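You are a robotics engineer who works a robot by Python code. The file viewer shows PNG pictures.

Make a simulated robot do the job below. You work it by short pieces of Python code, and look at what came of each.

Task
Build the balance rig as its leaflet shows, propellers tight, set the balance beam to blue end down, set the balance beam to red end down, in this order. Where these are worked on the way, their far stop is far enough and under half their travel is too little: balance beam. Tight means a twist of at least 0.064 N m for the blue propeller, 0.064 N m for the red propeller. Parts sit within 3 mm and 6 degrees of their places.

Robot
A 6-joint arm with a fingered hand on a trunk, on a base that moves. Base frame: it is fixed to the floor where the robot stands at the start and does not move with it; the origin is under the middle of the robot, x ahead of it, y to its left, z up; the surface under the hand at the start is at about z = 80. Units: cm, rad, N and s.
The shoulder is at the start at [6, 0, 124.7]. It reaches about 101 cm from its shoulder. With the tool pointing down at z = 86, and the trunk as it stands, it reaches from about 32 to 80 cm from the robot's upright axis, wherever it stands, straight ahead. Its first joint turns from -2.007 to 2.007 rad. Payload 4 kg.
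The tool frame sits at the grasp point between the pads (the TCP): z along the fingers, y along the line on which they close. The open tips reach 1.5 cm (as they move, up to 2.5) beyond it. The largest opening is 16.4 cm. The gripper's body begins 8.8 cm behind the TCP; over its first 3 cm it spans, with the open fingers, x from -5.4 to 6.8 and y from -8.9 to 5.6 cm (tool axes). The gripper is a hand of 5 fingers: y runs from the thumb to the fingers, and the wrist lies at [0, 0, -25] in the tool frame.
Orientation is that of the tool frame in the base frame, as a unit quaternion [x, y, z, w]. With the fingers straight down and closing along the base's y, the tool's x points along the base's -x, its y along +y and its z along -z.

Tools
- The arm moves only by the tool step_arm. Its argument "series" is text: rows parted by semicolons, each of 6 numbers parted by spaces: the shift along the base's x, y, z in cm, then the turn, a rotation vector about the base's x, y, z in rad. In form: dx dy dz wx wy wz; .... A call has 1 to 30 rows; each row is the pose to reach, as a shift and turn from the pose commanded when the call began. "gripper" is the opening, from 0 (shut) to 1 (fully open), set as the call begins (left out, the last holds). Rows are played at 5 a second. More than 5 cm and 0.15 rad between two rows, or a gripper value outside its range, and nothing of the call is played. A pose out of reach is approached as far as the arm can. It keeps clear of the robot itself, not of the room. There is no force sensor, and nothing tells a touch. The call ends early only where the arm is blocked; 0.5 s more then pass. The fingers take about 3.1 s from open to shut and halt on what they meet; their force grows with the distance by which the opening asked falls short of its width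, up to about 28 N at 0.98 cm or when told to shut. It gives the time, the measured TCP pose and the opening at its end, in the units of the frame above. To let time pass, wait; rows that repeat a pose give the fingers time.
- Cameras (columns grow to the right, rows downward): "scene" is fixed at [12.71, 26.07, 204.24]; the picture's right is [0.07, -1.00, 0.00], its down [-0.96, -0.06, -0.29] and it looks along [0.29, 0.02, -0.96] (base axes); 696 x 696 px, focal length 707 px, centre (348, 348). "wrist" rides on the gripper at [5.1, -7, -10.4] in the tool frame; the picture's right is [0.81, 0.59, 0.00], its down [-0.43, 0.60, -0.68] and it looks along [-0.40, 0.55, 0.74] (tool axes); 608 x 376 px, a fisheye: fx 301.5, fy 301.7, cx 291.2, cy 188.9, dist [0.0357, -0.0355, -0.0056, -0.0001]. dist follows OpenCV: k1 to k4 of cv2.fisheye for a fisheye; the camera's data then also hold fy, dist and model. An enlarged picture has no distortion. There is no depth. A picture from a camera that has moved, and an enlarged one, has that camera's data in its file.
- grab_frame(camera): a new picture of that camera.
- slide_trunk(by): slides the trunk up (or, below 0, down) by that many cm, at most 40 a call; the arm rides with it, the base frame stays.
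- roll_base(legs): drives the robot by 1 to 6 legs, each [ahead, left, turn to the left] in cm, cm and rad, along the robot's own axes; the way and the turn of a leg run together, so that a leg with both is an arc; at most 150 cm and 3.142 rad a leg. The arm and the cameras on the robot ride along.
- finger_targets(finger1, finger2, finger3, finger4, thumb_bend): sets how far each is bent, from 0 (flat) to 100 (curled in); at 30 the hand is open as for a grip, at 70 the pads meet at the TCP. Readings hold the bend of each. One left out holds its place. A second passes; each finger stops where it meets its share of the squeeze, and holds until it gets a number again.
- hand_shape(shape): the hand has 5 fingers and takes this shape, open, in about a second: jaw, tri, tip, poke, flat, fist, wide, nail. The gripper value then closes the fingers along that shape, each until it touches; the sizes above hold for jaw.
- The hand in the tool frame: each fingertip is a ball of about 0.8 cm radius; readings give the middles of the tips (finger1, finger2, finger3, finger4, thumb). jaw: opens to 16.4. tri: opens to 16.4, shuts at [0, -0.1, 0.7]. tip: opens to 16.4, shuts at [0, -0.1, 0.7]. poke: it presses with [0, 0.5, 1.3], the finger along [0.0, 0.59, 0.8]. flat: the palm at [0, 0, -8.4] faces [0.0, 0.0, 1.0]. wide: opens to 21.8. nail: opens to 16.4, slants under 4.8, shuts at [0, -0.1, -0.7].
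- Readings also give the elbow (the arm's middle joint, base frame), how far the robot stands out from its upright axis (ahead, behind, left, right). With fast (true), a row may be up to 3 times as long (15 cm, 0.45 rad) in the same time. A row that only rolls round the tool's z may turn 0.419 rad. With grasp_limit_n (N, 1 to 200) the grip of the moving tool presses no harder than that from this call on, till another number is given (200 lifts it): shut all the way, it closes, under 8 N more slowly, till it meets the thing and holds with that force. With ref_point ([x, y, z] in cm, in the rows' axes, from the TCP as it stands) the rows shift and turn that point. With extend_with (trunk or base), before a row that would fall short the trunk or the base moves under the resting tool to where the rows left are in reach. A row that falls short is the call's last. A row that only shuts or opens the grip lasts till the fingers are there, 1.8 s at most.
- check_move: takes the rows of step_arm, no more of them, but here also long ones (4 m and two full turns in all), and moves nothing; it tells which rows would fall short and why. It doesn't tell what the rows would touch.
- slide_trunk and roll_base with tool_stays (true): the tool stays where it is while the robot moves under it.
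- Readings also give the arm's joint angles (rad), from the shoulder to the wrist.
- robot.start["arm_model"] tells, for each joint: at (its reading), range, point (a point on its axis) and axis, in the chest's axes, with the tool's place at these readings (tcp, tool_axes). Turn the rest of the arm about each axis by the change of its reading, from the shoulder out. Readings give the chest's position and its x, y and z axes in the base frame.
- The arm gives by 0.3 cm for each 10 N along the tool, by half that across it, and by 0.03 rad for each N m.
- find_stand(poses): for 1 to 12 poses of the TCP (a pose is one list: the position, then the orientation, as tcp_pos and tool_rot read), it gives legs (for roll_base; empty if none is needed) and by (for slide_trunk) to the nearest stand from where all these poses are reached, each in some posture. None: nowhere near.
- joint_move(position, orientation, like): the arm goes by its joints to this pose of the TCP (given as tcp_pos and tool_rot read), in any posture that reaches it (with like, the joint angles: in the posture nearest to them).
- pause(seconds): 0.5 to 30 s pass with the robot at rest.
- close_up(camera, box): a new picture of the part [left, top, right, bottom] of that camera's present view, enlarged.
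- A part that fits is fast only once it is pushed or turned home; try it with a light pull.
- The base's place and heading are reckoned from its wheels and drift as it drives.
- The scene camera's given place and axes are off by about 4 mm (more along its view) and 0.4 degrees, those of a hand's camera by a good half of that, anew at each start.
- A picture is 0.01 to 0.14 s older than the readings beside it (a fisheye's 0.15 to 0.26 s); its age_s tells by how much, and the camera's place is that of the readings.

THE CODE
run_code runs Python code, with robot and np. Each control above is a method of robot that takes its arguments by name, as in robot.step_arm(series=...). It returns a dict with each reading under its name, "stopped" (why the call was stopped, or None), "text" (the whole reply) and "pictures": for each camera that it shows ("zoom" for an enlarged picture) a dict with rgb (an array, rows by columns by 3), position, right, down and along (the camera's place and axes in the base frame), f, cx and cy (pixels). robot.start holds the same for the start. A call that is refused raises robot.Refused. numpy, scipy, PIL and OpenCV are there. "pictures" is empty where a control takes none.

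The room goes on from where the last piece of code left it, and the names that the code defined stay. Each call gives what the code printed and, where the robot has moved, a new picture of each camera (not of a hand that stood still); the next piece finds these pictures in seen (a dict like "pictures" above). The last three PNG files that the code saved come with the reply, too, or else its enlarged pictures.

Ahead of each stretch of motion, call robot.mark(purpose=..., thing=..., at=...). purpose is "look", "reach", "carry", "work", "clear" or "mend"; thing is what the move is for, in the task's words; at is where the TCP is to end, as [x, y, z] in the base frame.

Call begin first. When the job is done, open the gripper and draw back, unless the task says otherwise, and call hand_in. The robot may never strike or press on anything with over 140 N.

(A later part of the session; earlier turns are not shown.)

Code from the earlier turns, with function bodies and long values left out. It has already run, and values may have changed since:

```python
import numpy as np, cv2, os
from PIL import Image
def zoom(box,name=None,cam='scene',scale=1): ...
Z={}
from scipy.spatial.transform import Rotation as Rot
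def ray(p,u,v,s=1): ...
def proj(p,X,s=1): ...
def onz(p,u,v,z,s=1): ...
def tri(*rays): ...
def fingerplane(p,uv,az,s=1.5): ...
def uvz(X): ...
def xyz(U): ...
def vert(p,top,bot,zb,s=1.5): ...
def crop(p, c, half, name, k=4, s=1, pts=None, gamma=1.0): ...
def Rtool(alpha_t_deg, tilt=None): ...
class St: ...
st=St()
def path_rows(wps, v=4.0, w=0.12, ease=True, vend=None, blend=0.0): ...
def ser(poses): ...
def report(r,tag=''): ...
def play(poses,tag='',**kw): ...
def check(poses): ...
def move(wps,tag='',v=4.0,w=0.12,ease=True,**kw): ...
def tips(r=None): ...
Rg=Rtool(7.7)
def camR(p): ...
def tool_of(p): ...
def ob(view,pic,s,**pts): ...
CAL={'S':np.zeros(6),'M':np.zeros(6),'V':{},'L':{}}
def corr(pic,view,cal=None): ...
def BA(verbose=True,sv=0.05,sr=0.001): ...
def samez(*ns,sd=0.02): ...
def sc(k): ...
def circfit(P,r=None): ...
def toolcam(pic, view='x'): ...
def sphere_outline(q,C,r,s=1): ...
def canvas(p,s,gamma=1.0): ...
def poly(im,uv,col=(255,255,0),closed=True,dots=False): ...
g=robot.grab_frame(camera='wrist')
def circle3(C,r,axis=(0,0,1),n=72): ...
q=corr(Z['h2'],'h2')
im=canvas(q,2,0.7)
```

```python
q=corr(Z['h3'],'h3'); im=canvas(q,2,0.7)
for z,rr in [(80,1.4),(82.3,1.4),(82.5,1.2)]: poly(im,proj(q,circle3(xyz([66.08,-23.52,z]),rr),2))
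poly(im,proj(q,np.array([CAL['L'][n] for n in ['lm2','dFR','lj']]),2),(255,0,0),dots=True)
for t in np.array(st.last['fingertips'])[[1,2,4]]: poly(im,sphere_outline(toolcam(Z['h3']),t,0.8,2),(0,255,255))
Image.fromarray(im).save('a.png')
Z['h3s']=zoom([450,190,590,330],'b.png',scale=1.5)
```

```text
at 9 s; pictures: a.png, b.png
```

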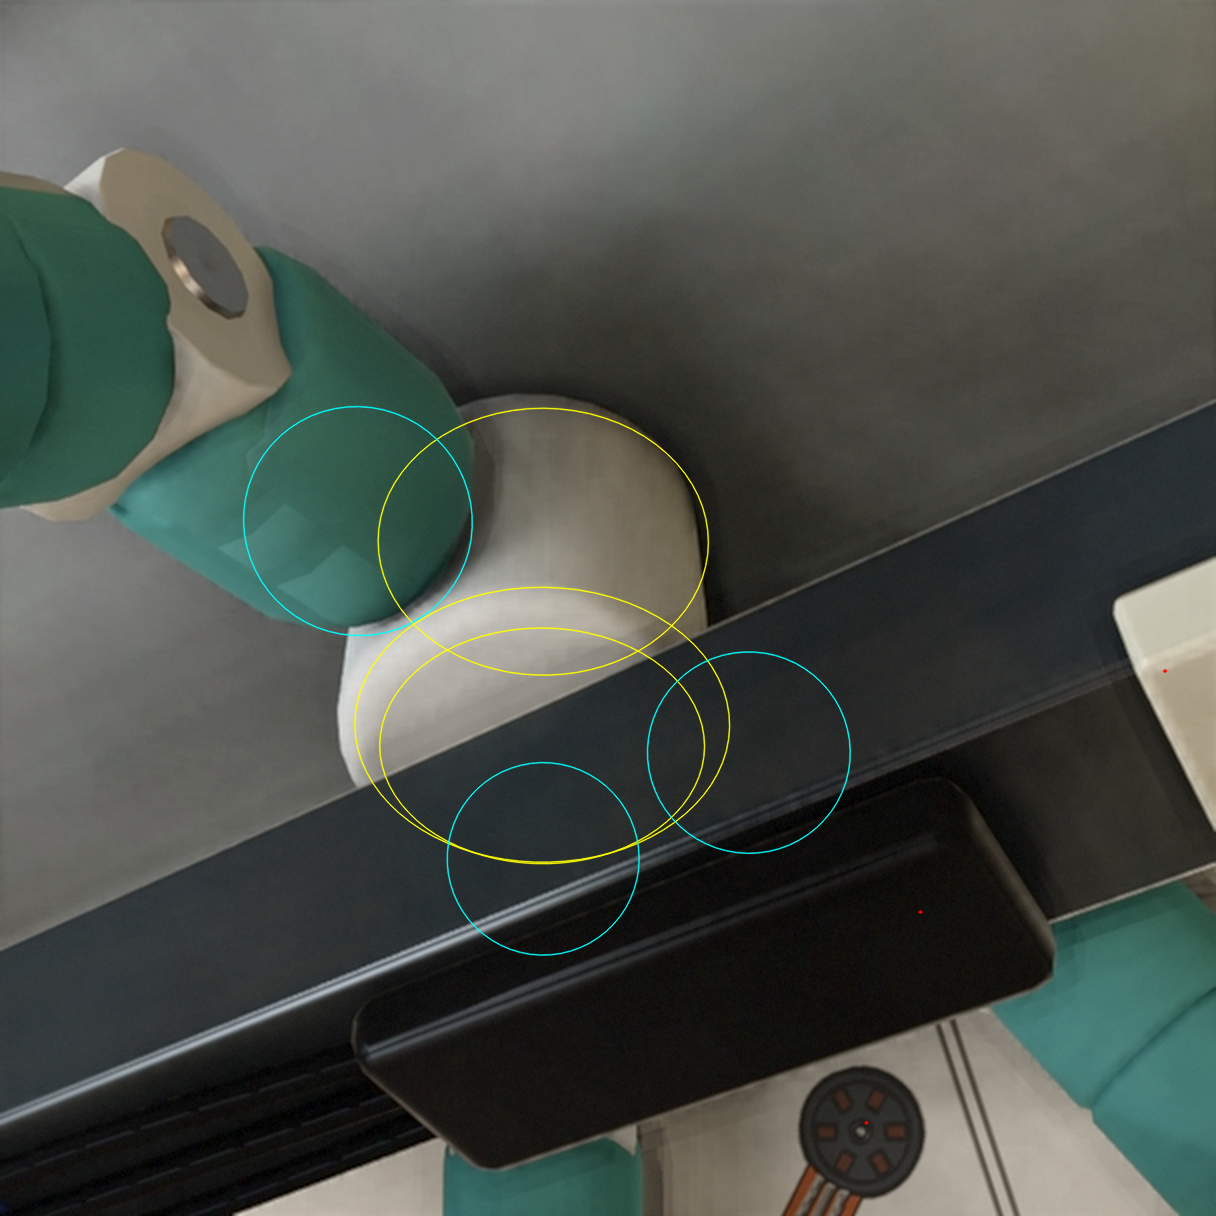

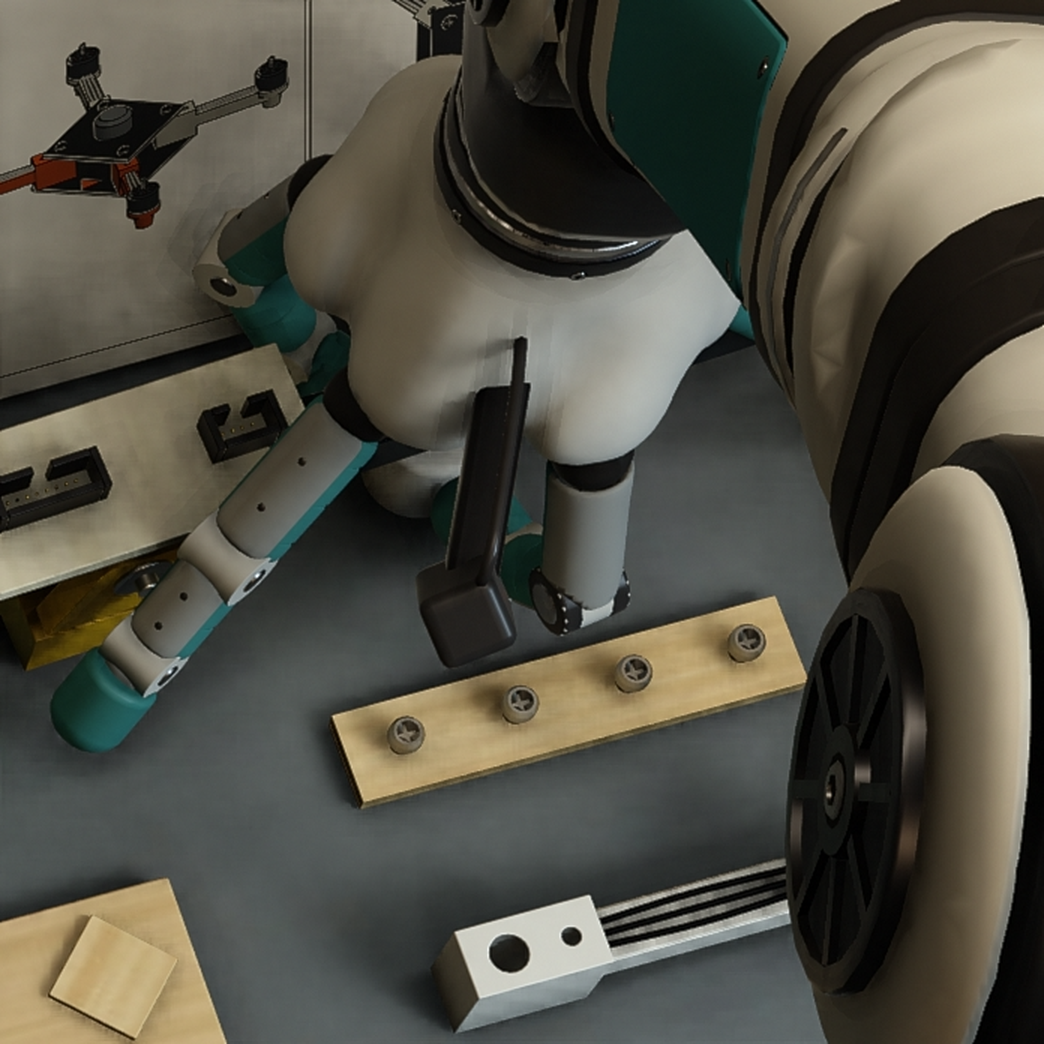

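```python
def fplane(pic,uv,az,tp,tR,s=1.5):
    e=tR.apply([np.cos(az),np.sin(az),0]); n=tR.apply([-np.sin(az),np.cos(az),0])
    o,d=ray(pic,*uv,s); t=((tp-o)@n)/(d@n); X=o+t*d
    return np.array([(X-tp)@e,(X-tp)@tR.apply([0,0,1])])
tp,tR=tool_of(Z['h3'])
for uv in [(348,408),(222,557),(140,660),(98,708)]: print('f1',fplane(sc('h3s'),uv,np.radians(-18),tp,tR))
tp,tR=tool_of(Z['h2'])
for uv in [(318,172),(203,240),(252,322)]: print('f2 open4.6',fplane(sc('h2s'),uv,np.radians(54),tp,tR))
tp,tR=tool_of(Z['h1'])
for uv in [(312,62),(200,135),(246,222)]: print('f2 open4.6',fplane(sc('h1s'),uv,np.radians(54),tp,tR))
tp,tR=tool_of(Z['h3'])
for uv in [(313,178),(224,267)]: print('f2 closed',fplane(sc('h3s'),uv,np.radians(54),tp,tR))
for k,uv in [('beamR',(185,107)),('h2s',(114,124)),('h3s',(112,117))]: print(k,uvz(onz(sc(k),*uv,85,1.5)))
for k,uv in [('beamR',(381,373)),('h2s',(280,347)),('h3s',(276,344))]: print(k,uvz(onz(sc(k),*uv,86.25,1.5)))
print('orange',uvz(onz(sc('hand'),404,362,81.3,1.5)),uvz(onz(sc('hand'),378,241,81.6,1.5)))
```

```text
f1 [  5.718 -10.502]
f1 [ 8.866 -6.66 ]
f1 [10.865 -3.443]
f1 [12.028 -2.234]
f2 open4.6 [ 5.238 -9.294]
f2 open4.6 [ 7.228 -3.708]
f2 open4.6 [ 5.327 -1.084]
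f2 open4.6 [ 5.162 -9.3  ]
f2 open4.6 [ 7.127 -3.914]
f2 open4.6 [ 5.155 -1.091]
f2 closed [ 5.24  -9.439]
f2 closed [ 6.44 -3.51]
beamR [ 75.011 -17.608  85.   ]
h2s [ 75.078 -17.578  85.   ]
h3s [ 75.276 -17.591  85.   ]
beamR [ 67.698 -19.132  86.25 ]
h2s [ 67.673 -19.165  86.25 ]
h3s [ 67.775 -19.097  86.25 ]
orange [ 61.902 -38.919  81.3  ] [ 65.828 -39.489  81.6  ]
at 9 s; pictures: none, as the robot has not moved
```

```python
UX=xyz([1,0,0.]);VX=xyz([0,1,0.]);ZX=np.array([0,0,1.])
def tiltU(deg): return Rot.from_rotvec(UX*np.radians(deg))
def tiltV(deg): return Rot.from_rotvec(VX*np.radians(deg))
def slide(s,du,z,yaw,tl): return (xyz([66.24+0.0476*s+du,-23.57-s,z]),Rtool(7.7+yaw,tiltU(-tl)))
PEGR=None
for k,uv in [('s_rigR',(298,348)),('s_rigL',(359,299))]: print(k,uvz(onz(sc(k),*uv,83.5)))
robot.mark(purpose='carry',thing='stop, out from under the beam and onto its peg',at=xyz([50.9,22.9,83.6]).round(1).tolist())
r=move([slide(0.2,0,81.35,0,0),slide(1.2,0,81.45,1.5,1.2),slide(2.9,0,81.45,3.5,4)],'slide a',v=0.9,w=0.03)
tips(); print('tool by camera',uvz(tool_of(r['pictures']['wrist'])[0]))
```

```text
s_rigR [50.72  22.562 83.5  ]
s_rigL [50.634 52.601 83.5  ]
slide a t 10.4 stopped None uvz [ 66.461 -26.498  81.64 ] err(uvz) [ 0.083 -0.028  0.19 ] rot err [ 0.002  0.005 -0.001] open 2.27
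tips [[8.96, -2.98, 0.52], [1.0, 1.42, -0.76], [-0.9, 1.37, -0.8], [-8.87, -2.87, 0.51], [-0.05, -2.11, -0.75]] r [9.443 1.737 1.639 9.323 2.111] bend [26.0, 72.0, 72.0, 28.0, 57.0] q [0.016, 1.201, 0.0, 1.19, -0.099, 0.73, -0.476]
Traceback (most recent call last):
  File "code22", line 9, in <module>
    tips(); print('tool by camera',uvz(tool_of(r['pictures']['wrist'])[0]))
                                               ~~~~~~~~~~~~~^^^^^^^^^
KeyError: 'wrist'
at 10 s; pictures: scene, wrist
```

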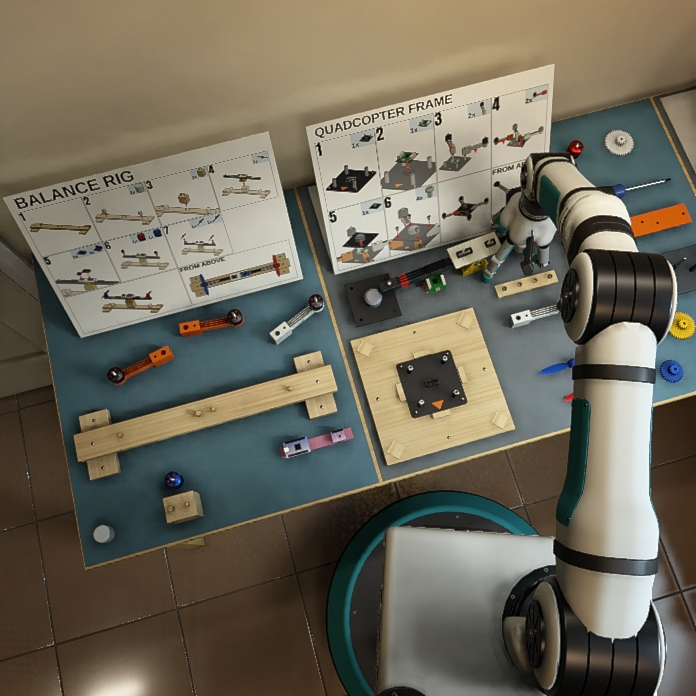

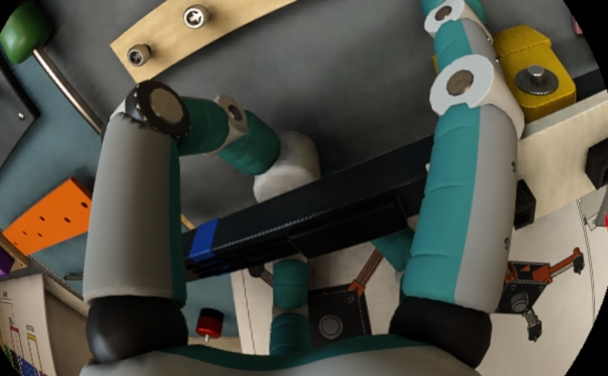

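```python
Z['h4s']=zoom([440,190,580,330],'a.png',scale=1.5)
Z['h4sL']=zoom([345,225,461,341],'b.png',scale=1.5)
Z['h4']=zoom([330,0,608,278],'c.png',cam='wrist',scale=2)
print('tool by camera',uvz(tool_of(Z['h4'])[0]))
```

```text
tool by camera [ 66.327 -26.507  81.723]
at 10 s; pictures: a.png, b.png, c.png
```

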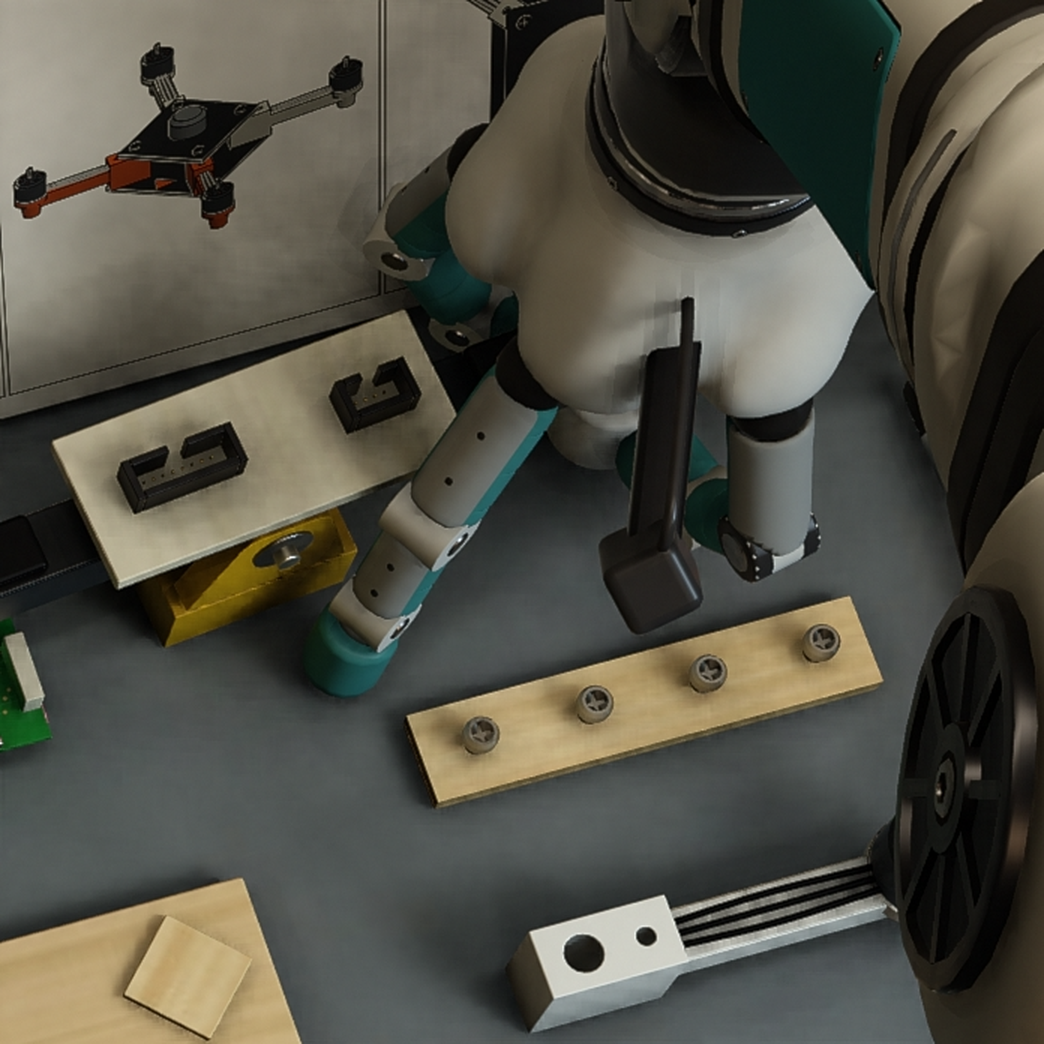

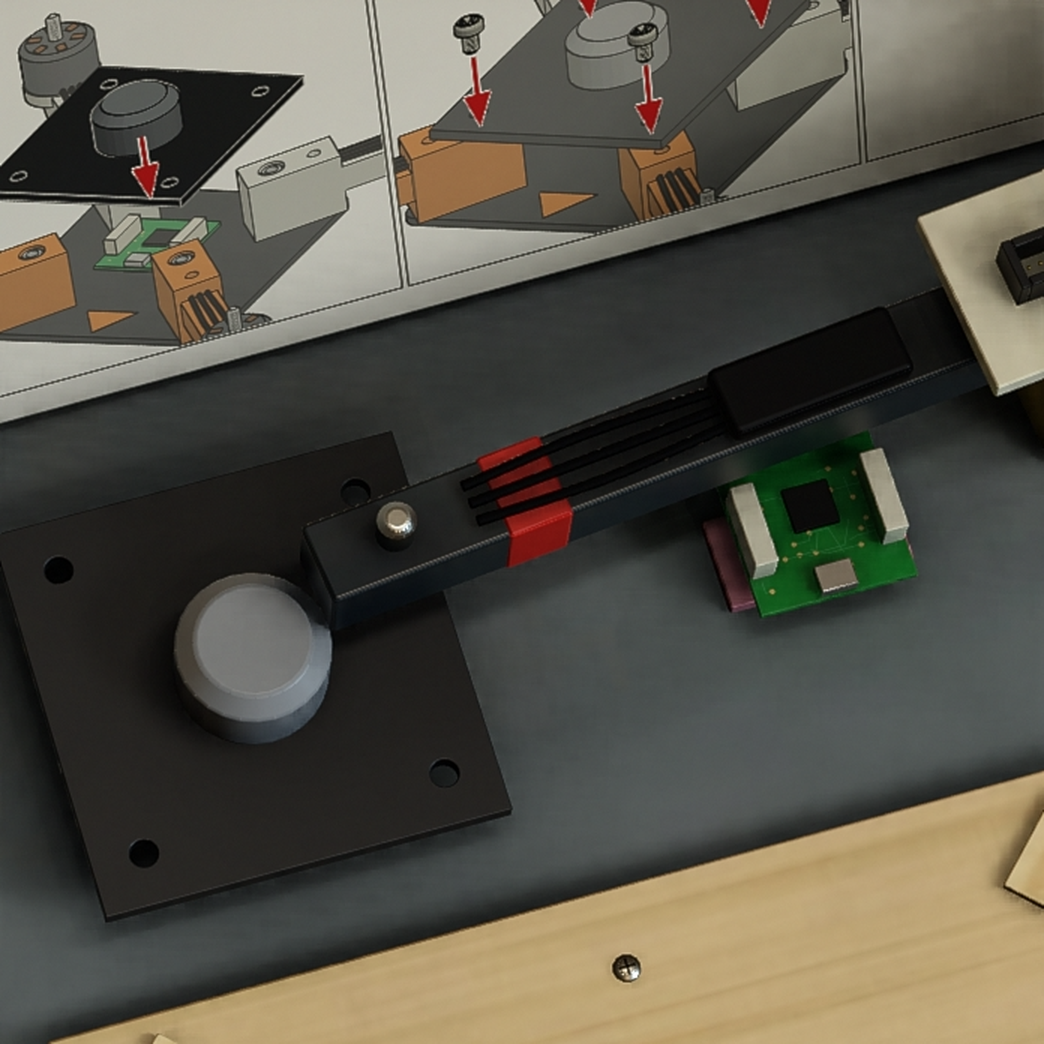

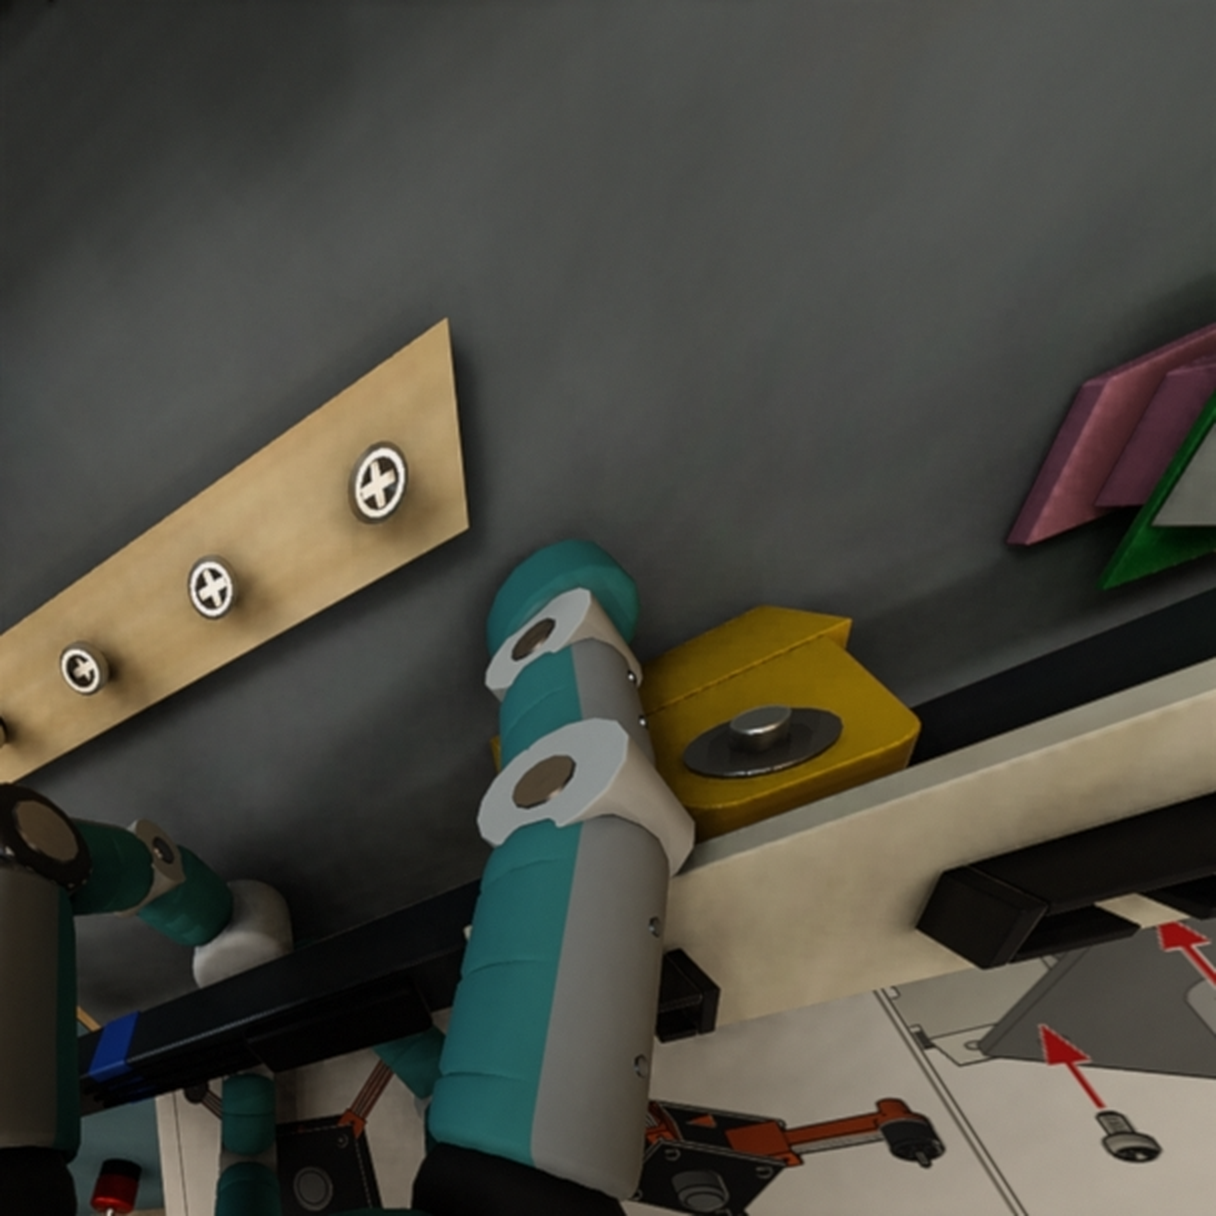

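```python
robot.mark(purpose='mend',thing='spare fingers off the balance beam',at=np.round(st.p,1).tolist())
r=robot.finger_targets(finger1=0,finger4=0); report(r,'spread'); tips()
Z['h5s']=zoom([440,190,580,330],'a.png',scale=1.5)
Z['h5sL']=zoom([345,225,461,341],'b.png',scale=1.5)
Z['h5']=zoom([140,60,420,340],'c.png',cam='wrist',scale=2)
print('tool by camera',uvz(tool_of(Z['h5'])[0]))
```

```text
spread t 11.3 stopped None uvz [ 66.457 -26.507  81.6  ] err(uvz) [ 0.079 -0.037  0.15 ] rot err [-0.004  0.003 -0.002] open 9.72
tips [[11.02, -3.54, -1.06], [1.0, 1.42, -0.76], [-0.9, 1.37, -0.8], [-11.15, -3.59, -1.03], [-0.05, -2.11, -0.75]] r [11.575  1.737  1.639 11.714  2.111] bend [2.0, 72.0, 72.0, 5.0, 57.0] q [0.016, 1.201, 0.0, 1.192, -0.101, 0.728, -0.475]
tool by camera [ 66.326 -26.521  81.686]
at 11 s; pictures: scene, wrist, a.png, b.png, c.png
```

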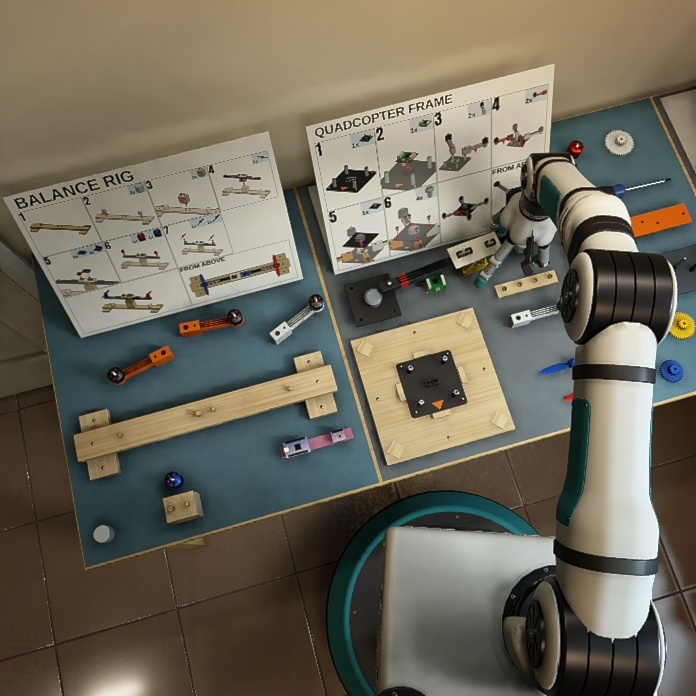

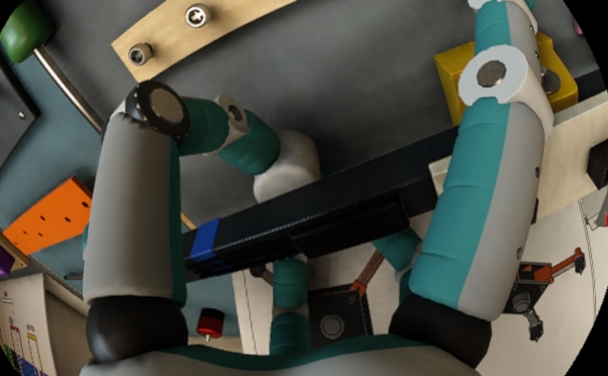

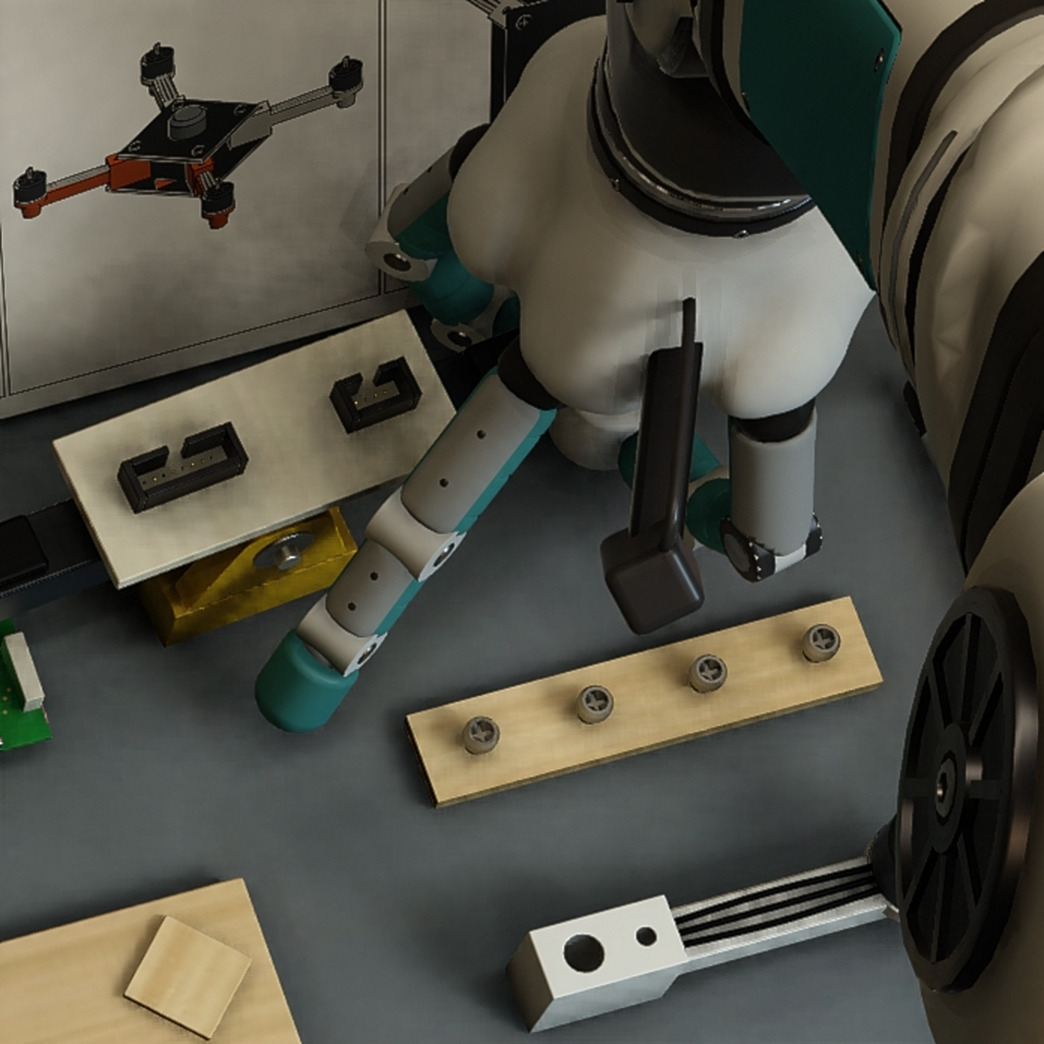

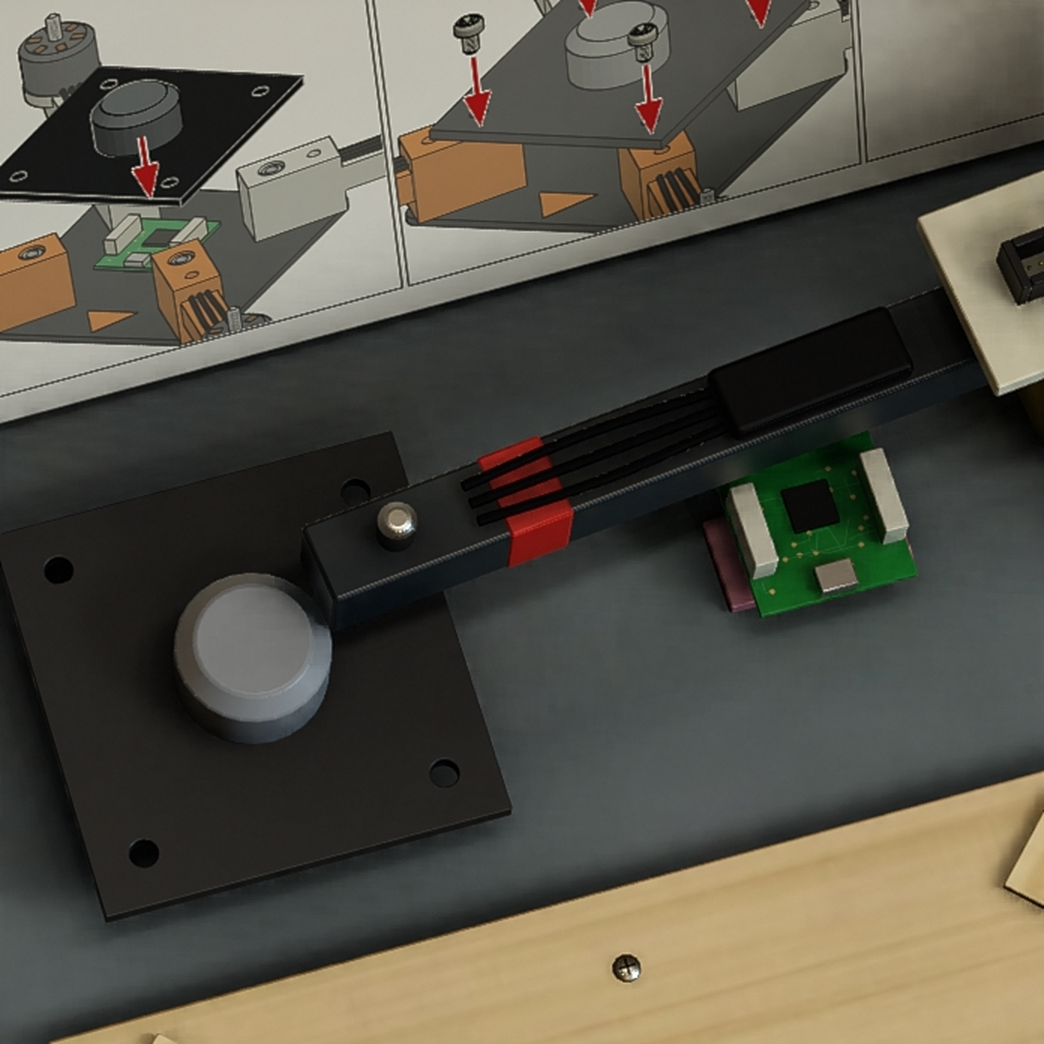

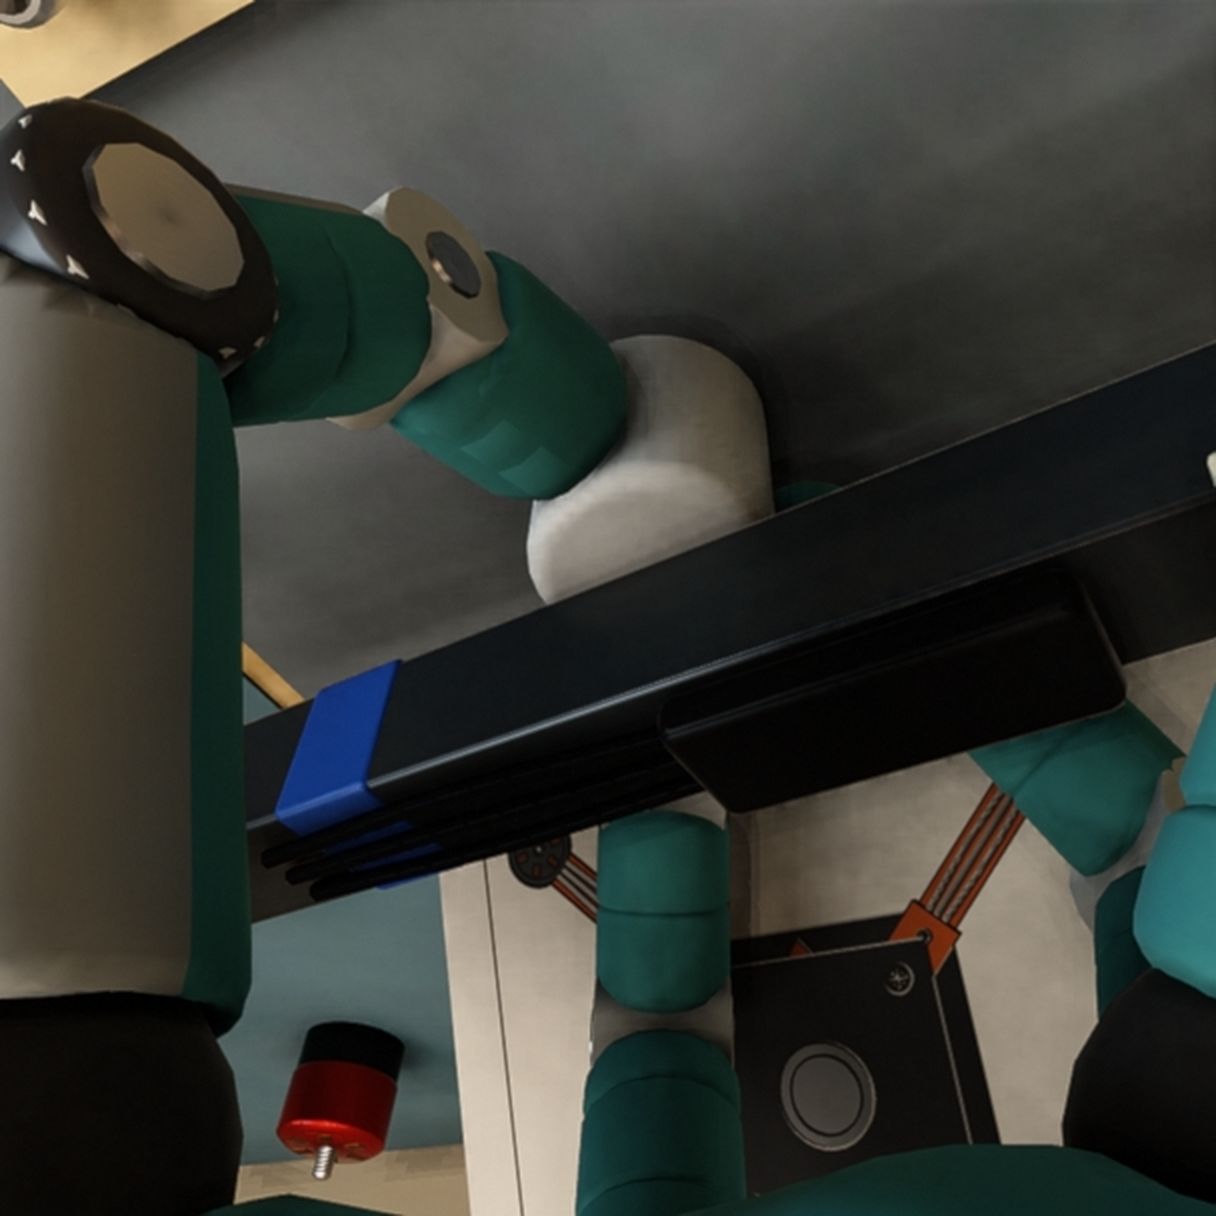

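```python
dk=[uvz(onz(sc('h5s'),*uv,86.25,1.5)) for uv in [(404,310),(52,440),(119,583)]]; print(dk)
rp=uvz(onz(sc('h5sL'),398,519,85.63,1.5)); print('red peg',rp,'was',uvz(onz(sc('beamL'),309,509,85.63,1.5)))
ctr=(dk[0]+dk[2])/2; d=(ctr-rp)[:2]; d/=np.linalg.norm(d); print('centre',ctr,'dir',d,np.degrees(np.arctan2(d[0],-d[1])),'end',ctr[:2]+18.5*d)
q=corr(Z['h5'],'h5')
for uv in [(545,603),(775,514),(1200,353),(400,660)]: print('front bottom edge',uvz(onz(q,*uv,83.6,2)))
for uv in [(375,783),(660,690),(1100,535)]: print('front top edge',uvz(onz(q,*uv,85.2,2)))
print('bracket',[uvz(onz(sc('h5s'),*uv,80.05,1.5)) for uv in [(166,645),(343,578)]])
print('leaflet',uvz(onz(sc('h5s'),186,117,85,1.5)))
Z['thr']=zoom([185,295,237,347],'a.png',cam='wrist',scale=1.5)
```

```text
[array([ 68.283, -20.651,  86.25 ]), array([ 67.324, -11.295,  86.25 ]), array([ 63.321, -11.688,  86.25 ])]
red peg [64.124  0.536 85.63 ] was [64.81   2.181 85.63 ]
centre [ 65.802 -16.169  86.25 ] dir [ 0.1   -0.995] 5.735477167115983 end [ 67.651 -34.577]
front bottom edge [ 65.895 -27.576  83.6  ]
front bottom edge [ 65.599 -24.746  83.6  ]
front bottom edge [ 65.21  -20.698  83.6  ]
front bottom edge [ 66.129 -29.687  83.6  ]
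front top edge [ 66.315 -29.693  85.2  ]
front top edge [ 65.958 -26.079  85.2  ]
front top edge [ 65.42 -21.9   85.2 ]
bracket [array([ 63.65 , -13.996,  80.05 ]), array([ 64.169, -18.89 ,  80.05 ])]
leaflet [ 75.279 -17.578  85.   ]
at 11 s; pictures: a.png
```

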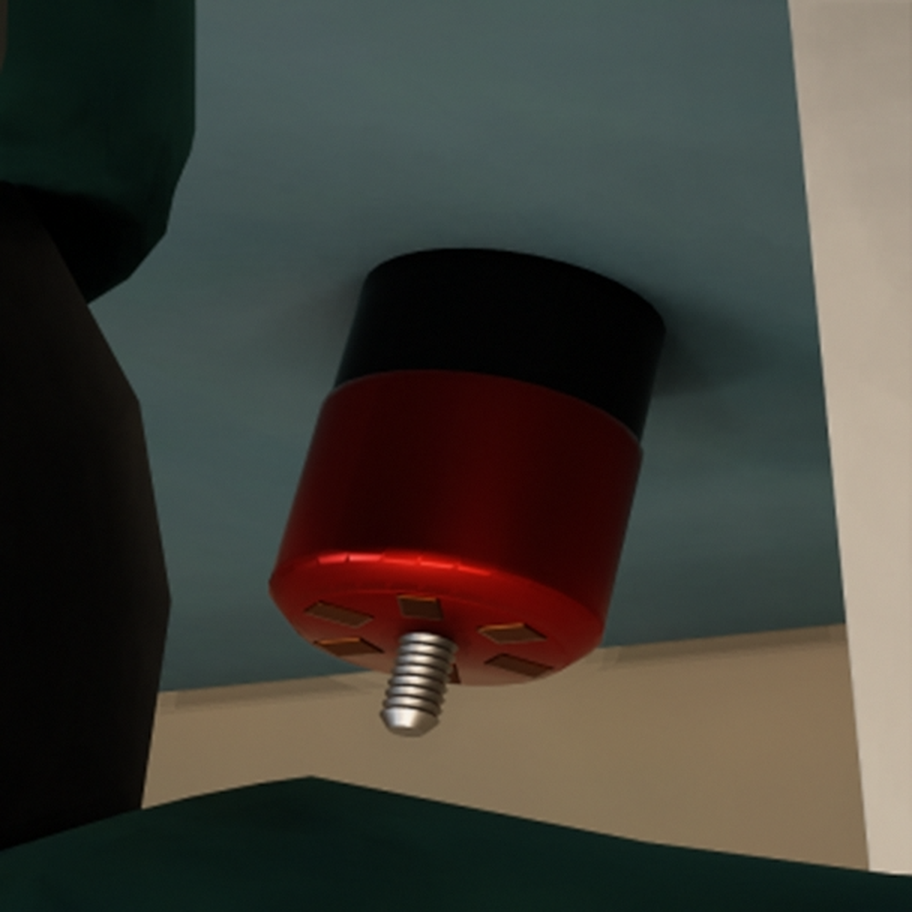

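```python
robot.mark(purpose='carry',thing='stop, out from under the beam and onto its peg',at=xyz([50.7,22.6,83.5]).round(1).tolist())
def wp(u,v,z,a,tl=0): return (xyz([u,v,z]),Rtool(a,tiltU(tl)))
r=move([wp(66.9,-26.8,81.38,11.2,-4),wp(67.1,-28,81.38,10.5,-4),wp(67.3,-30,81.38,8.5,-4),wp(67.5,-31.5,81.38,8.5,-4),wp(68.05,-35,81.38,8.5,-4),wp(68.2,-36.9,81.45,8.5,-4)],'slide b',v=1.1,w=0.03)
tips()
Z['h6']=zoom([140,60,420,340],'c.png',cam='wrist',scale=2)
print('tool by camera',uvz(tool_of(Z['h6'])[0]))
```

```text
slide b t 14.2 stopped None uvz [ 68.055 -36.792  81.65 ] err(uvz) [-0.145  0.108  0.2  ] rot err [-0.004 -0.001  0.002] open 9.77
tips [[11.24, -3.64, -1.0], [1.11, 1.38, -0.81], [-0.9, 1.37, -0.8], [-11.15, -3.59, -1.03], [-0.05, -2.11, -0.75]] r [11.815  1.771  1.639 11.714  2.111] bend [0.0, 72.0, 72.0, 7.0, 57.0] q [0.145, 1.382, 0.0, 0.817, -0.08, 0.904, -0.592]
tool by camera [ 68.23  -36.767  81.652]
at 14 s; pictures: scene, wrist, c.png
```

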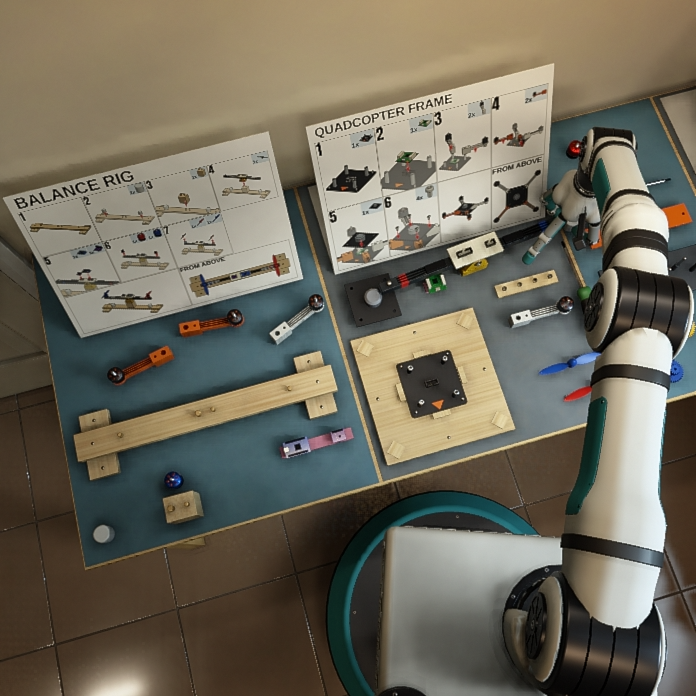

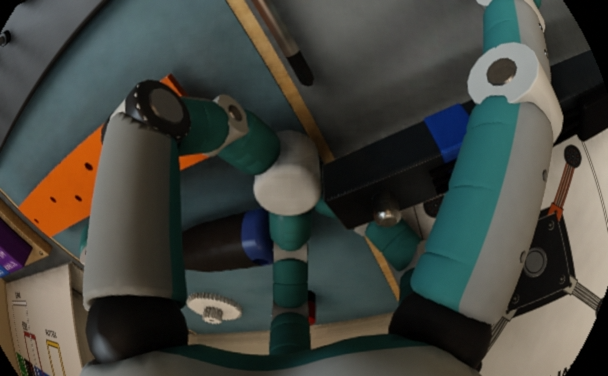

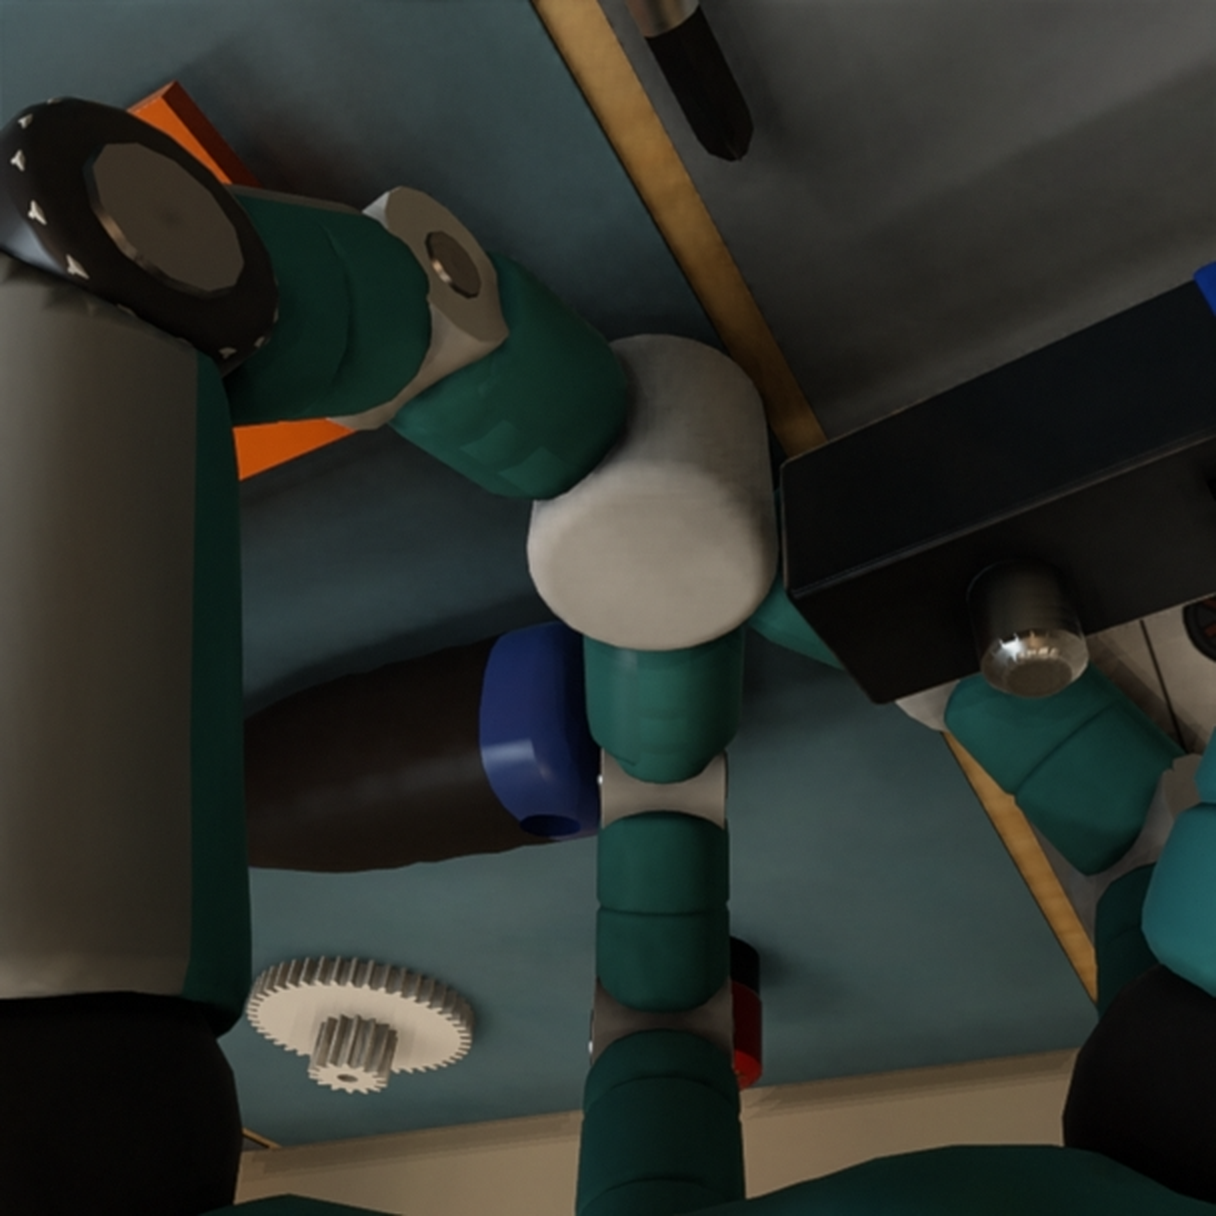

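```python
q=corr(Z['h6'],'h6')
print('beam end',uvz(onz(q,783,462,83.6,2)),uvz(onz(q,792,596,85.2,2)),uvz(onz(q,877,702,85.2,2)),'peg',uvz(onz(q,1035,667,85.9,2)))
print('orange corner',uvz(onz(q,165,95,81.6,2)))
tp,tR=tool_of(Z['h6'])
print([uvz(tp+tR.apply(t)) for t in st.last['fingertips']])
ps=path_rows([wp(68.0,-37.2,83,8.5,-4),wp(67.6,-37.2,88,9,-3),wp(64,-31,93,11,0),wp(54,12,93,22),wp(50.75,22.4,89.5,24),wp(50.72,22.56,86.3,24)],v=4.2)
print(len(ps),check(ps))
```

```text
beam end [ 66.922 -34.605  83.6  ] [ 67.087 -34.617  85.2  ] [ 68.769 -34.454  85.2  ] peg [ 67.945 -32.878  85.9  ]
orange corner [ 61.926 -38.751  81.6  ]
[array([ 62.927, -26.164,  81.859]), array([ 69.423, -35.405,  82.371]), array([ 69.717, -37.389,  82.507]), array([ 66.364, -48.228,  83.509]), array([ 66.149, -37.081,  82.417])]
20 every row is in reach
fingertips at the last pose, as now bent (base frame): [[29.8, 43.9, 87.4], [40.4, 40.0, 87.3], [41.8, 38.6, 87.3], [45.2, 27.7, 87.5], [38.6, 36.8, 87.3]]
at 14 s; pictures: scene, wrist
```

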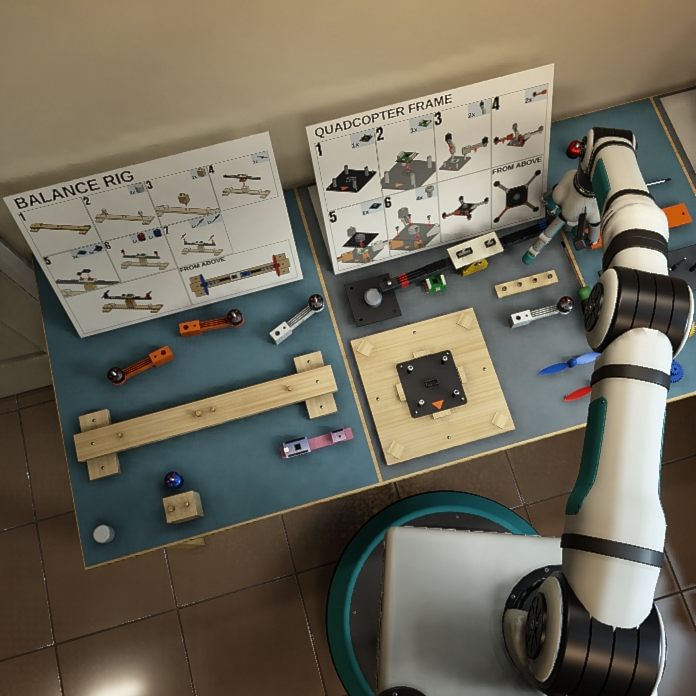

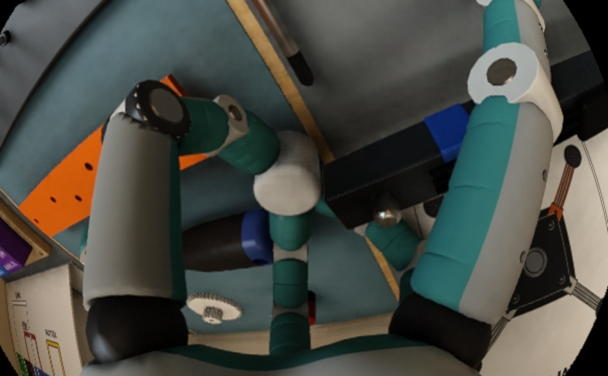

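```python
ps=path_rows([wp(68.2,-37.3,83,8.5,-4),wp(68.0,-37.3,88,9,-3),wp(64,-31,93,11,0),wp(54,12,93,22),wp(50.75,22.4,89.5,24),wp(50.72,22.56,86.3,24)],v=4.2)
r=play(ps,'hover pegR'); tips()
Z['p1']=zoom([200,40,400,240],'a.png',cam='wrist',scale=2)
Z['p1w']=zoom([100,0,476,376],'b.png',cam='wrist',scale=2)
print('tool by camera',uvz(tool_of(Z['p1'])[0]))
```

```text
hover pegR t 18.7 stopped None uvz [50.549 22.803 86.37 ] err(uvz) [-0.171  0.243  0.07 ] rot err [-0.006 -0.    -0.003] open 9.77
tips [[11.24, -3.64, -1.0], [1.11, 1.38, -0.81], [-0.9, 1.37, -0.8], [-11.15, -3.59, -1.03], [-0.05, -2.11, -0.75]] r [11.815  1.771  1.639 11.714  2.111] bend [0.0, 72.0, 72.0, 7.0, 57.0] q [-0.848, 0.834, 0.0, 1.822, -0.007, 0.485, 0.094]
tool by camera [50.552 22.77  86.446]
at 19 s; pictures: scene, wrist, a.png, b.png
```

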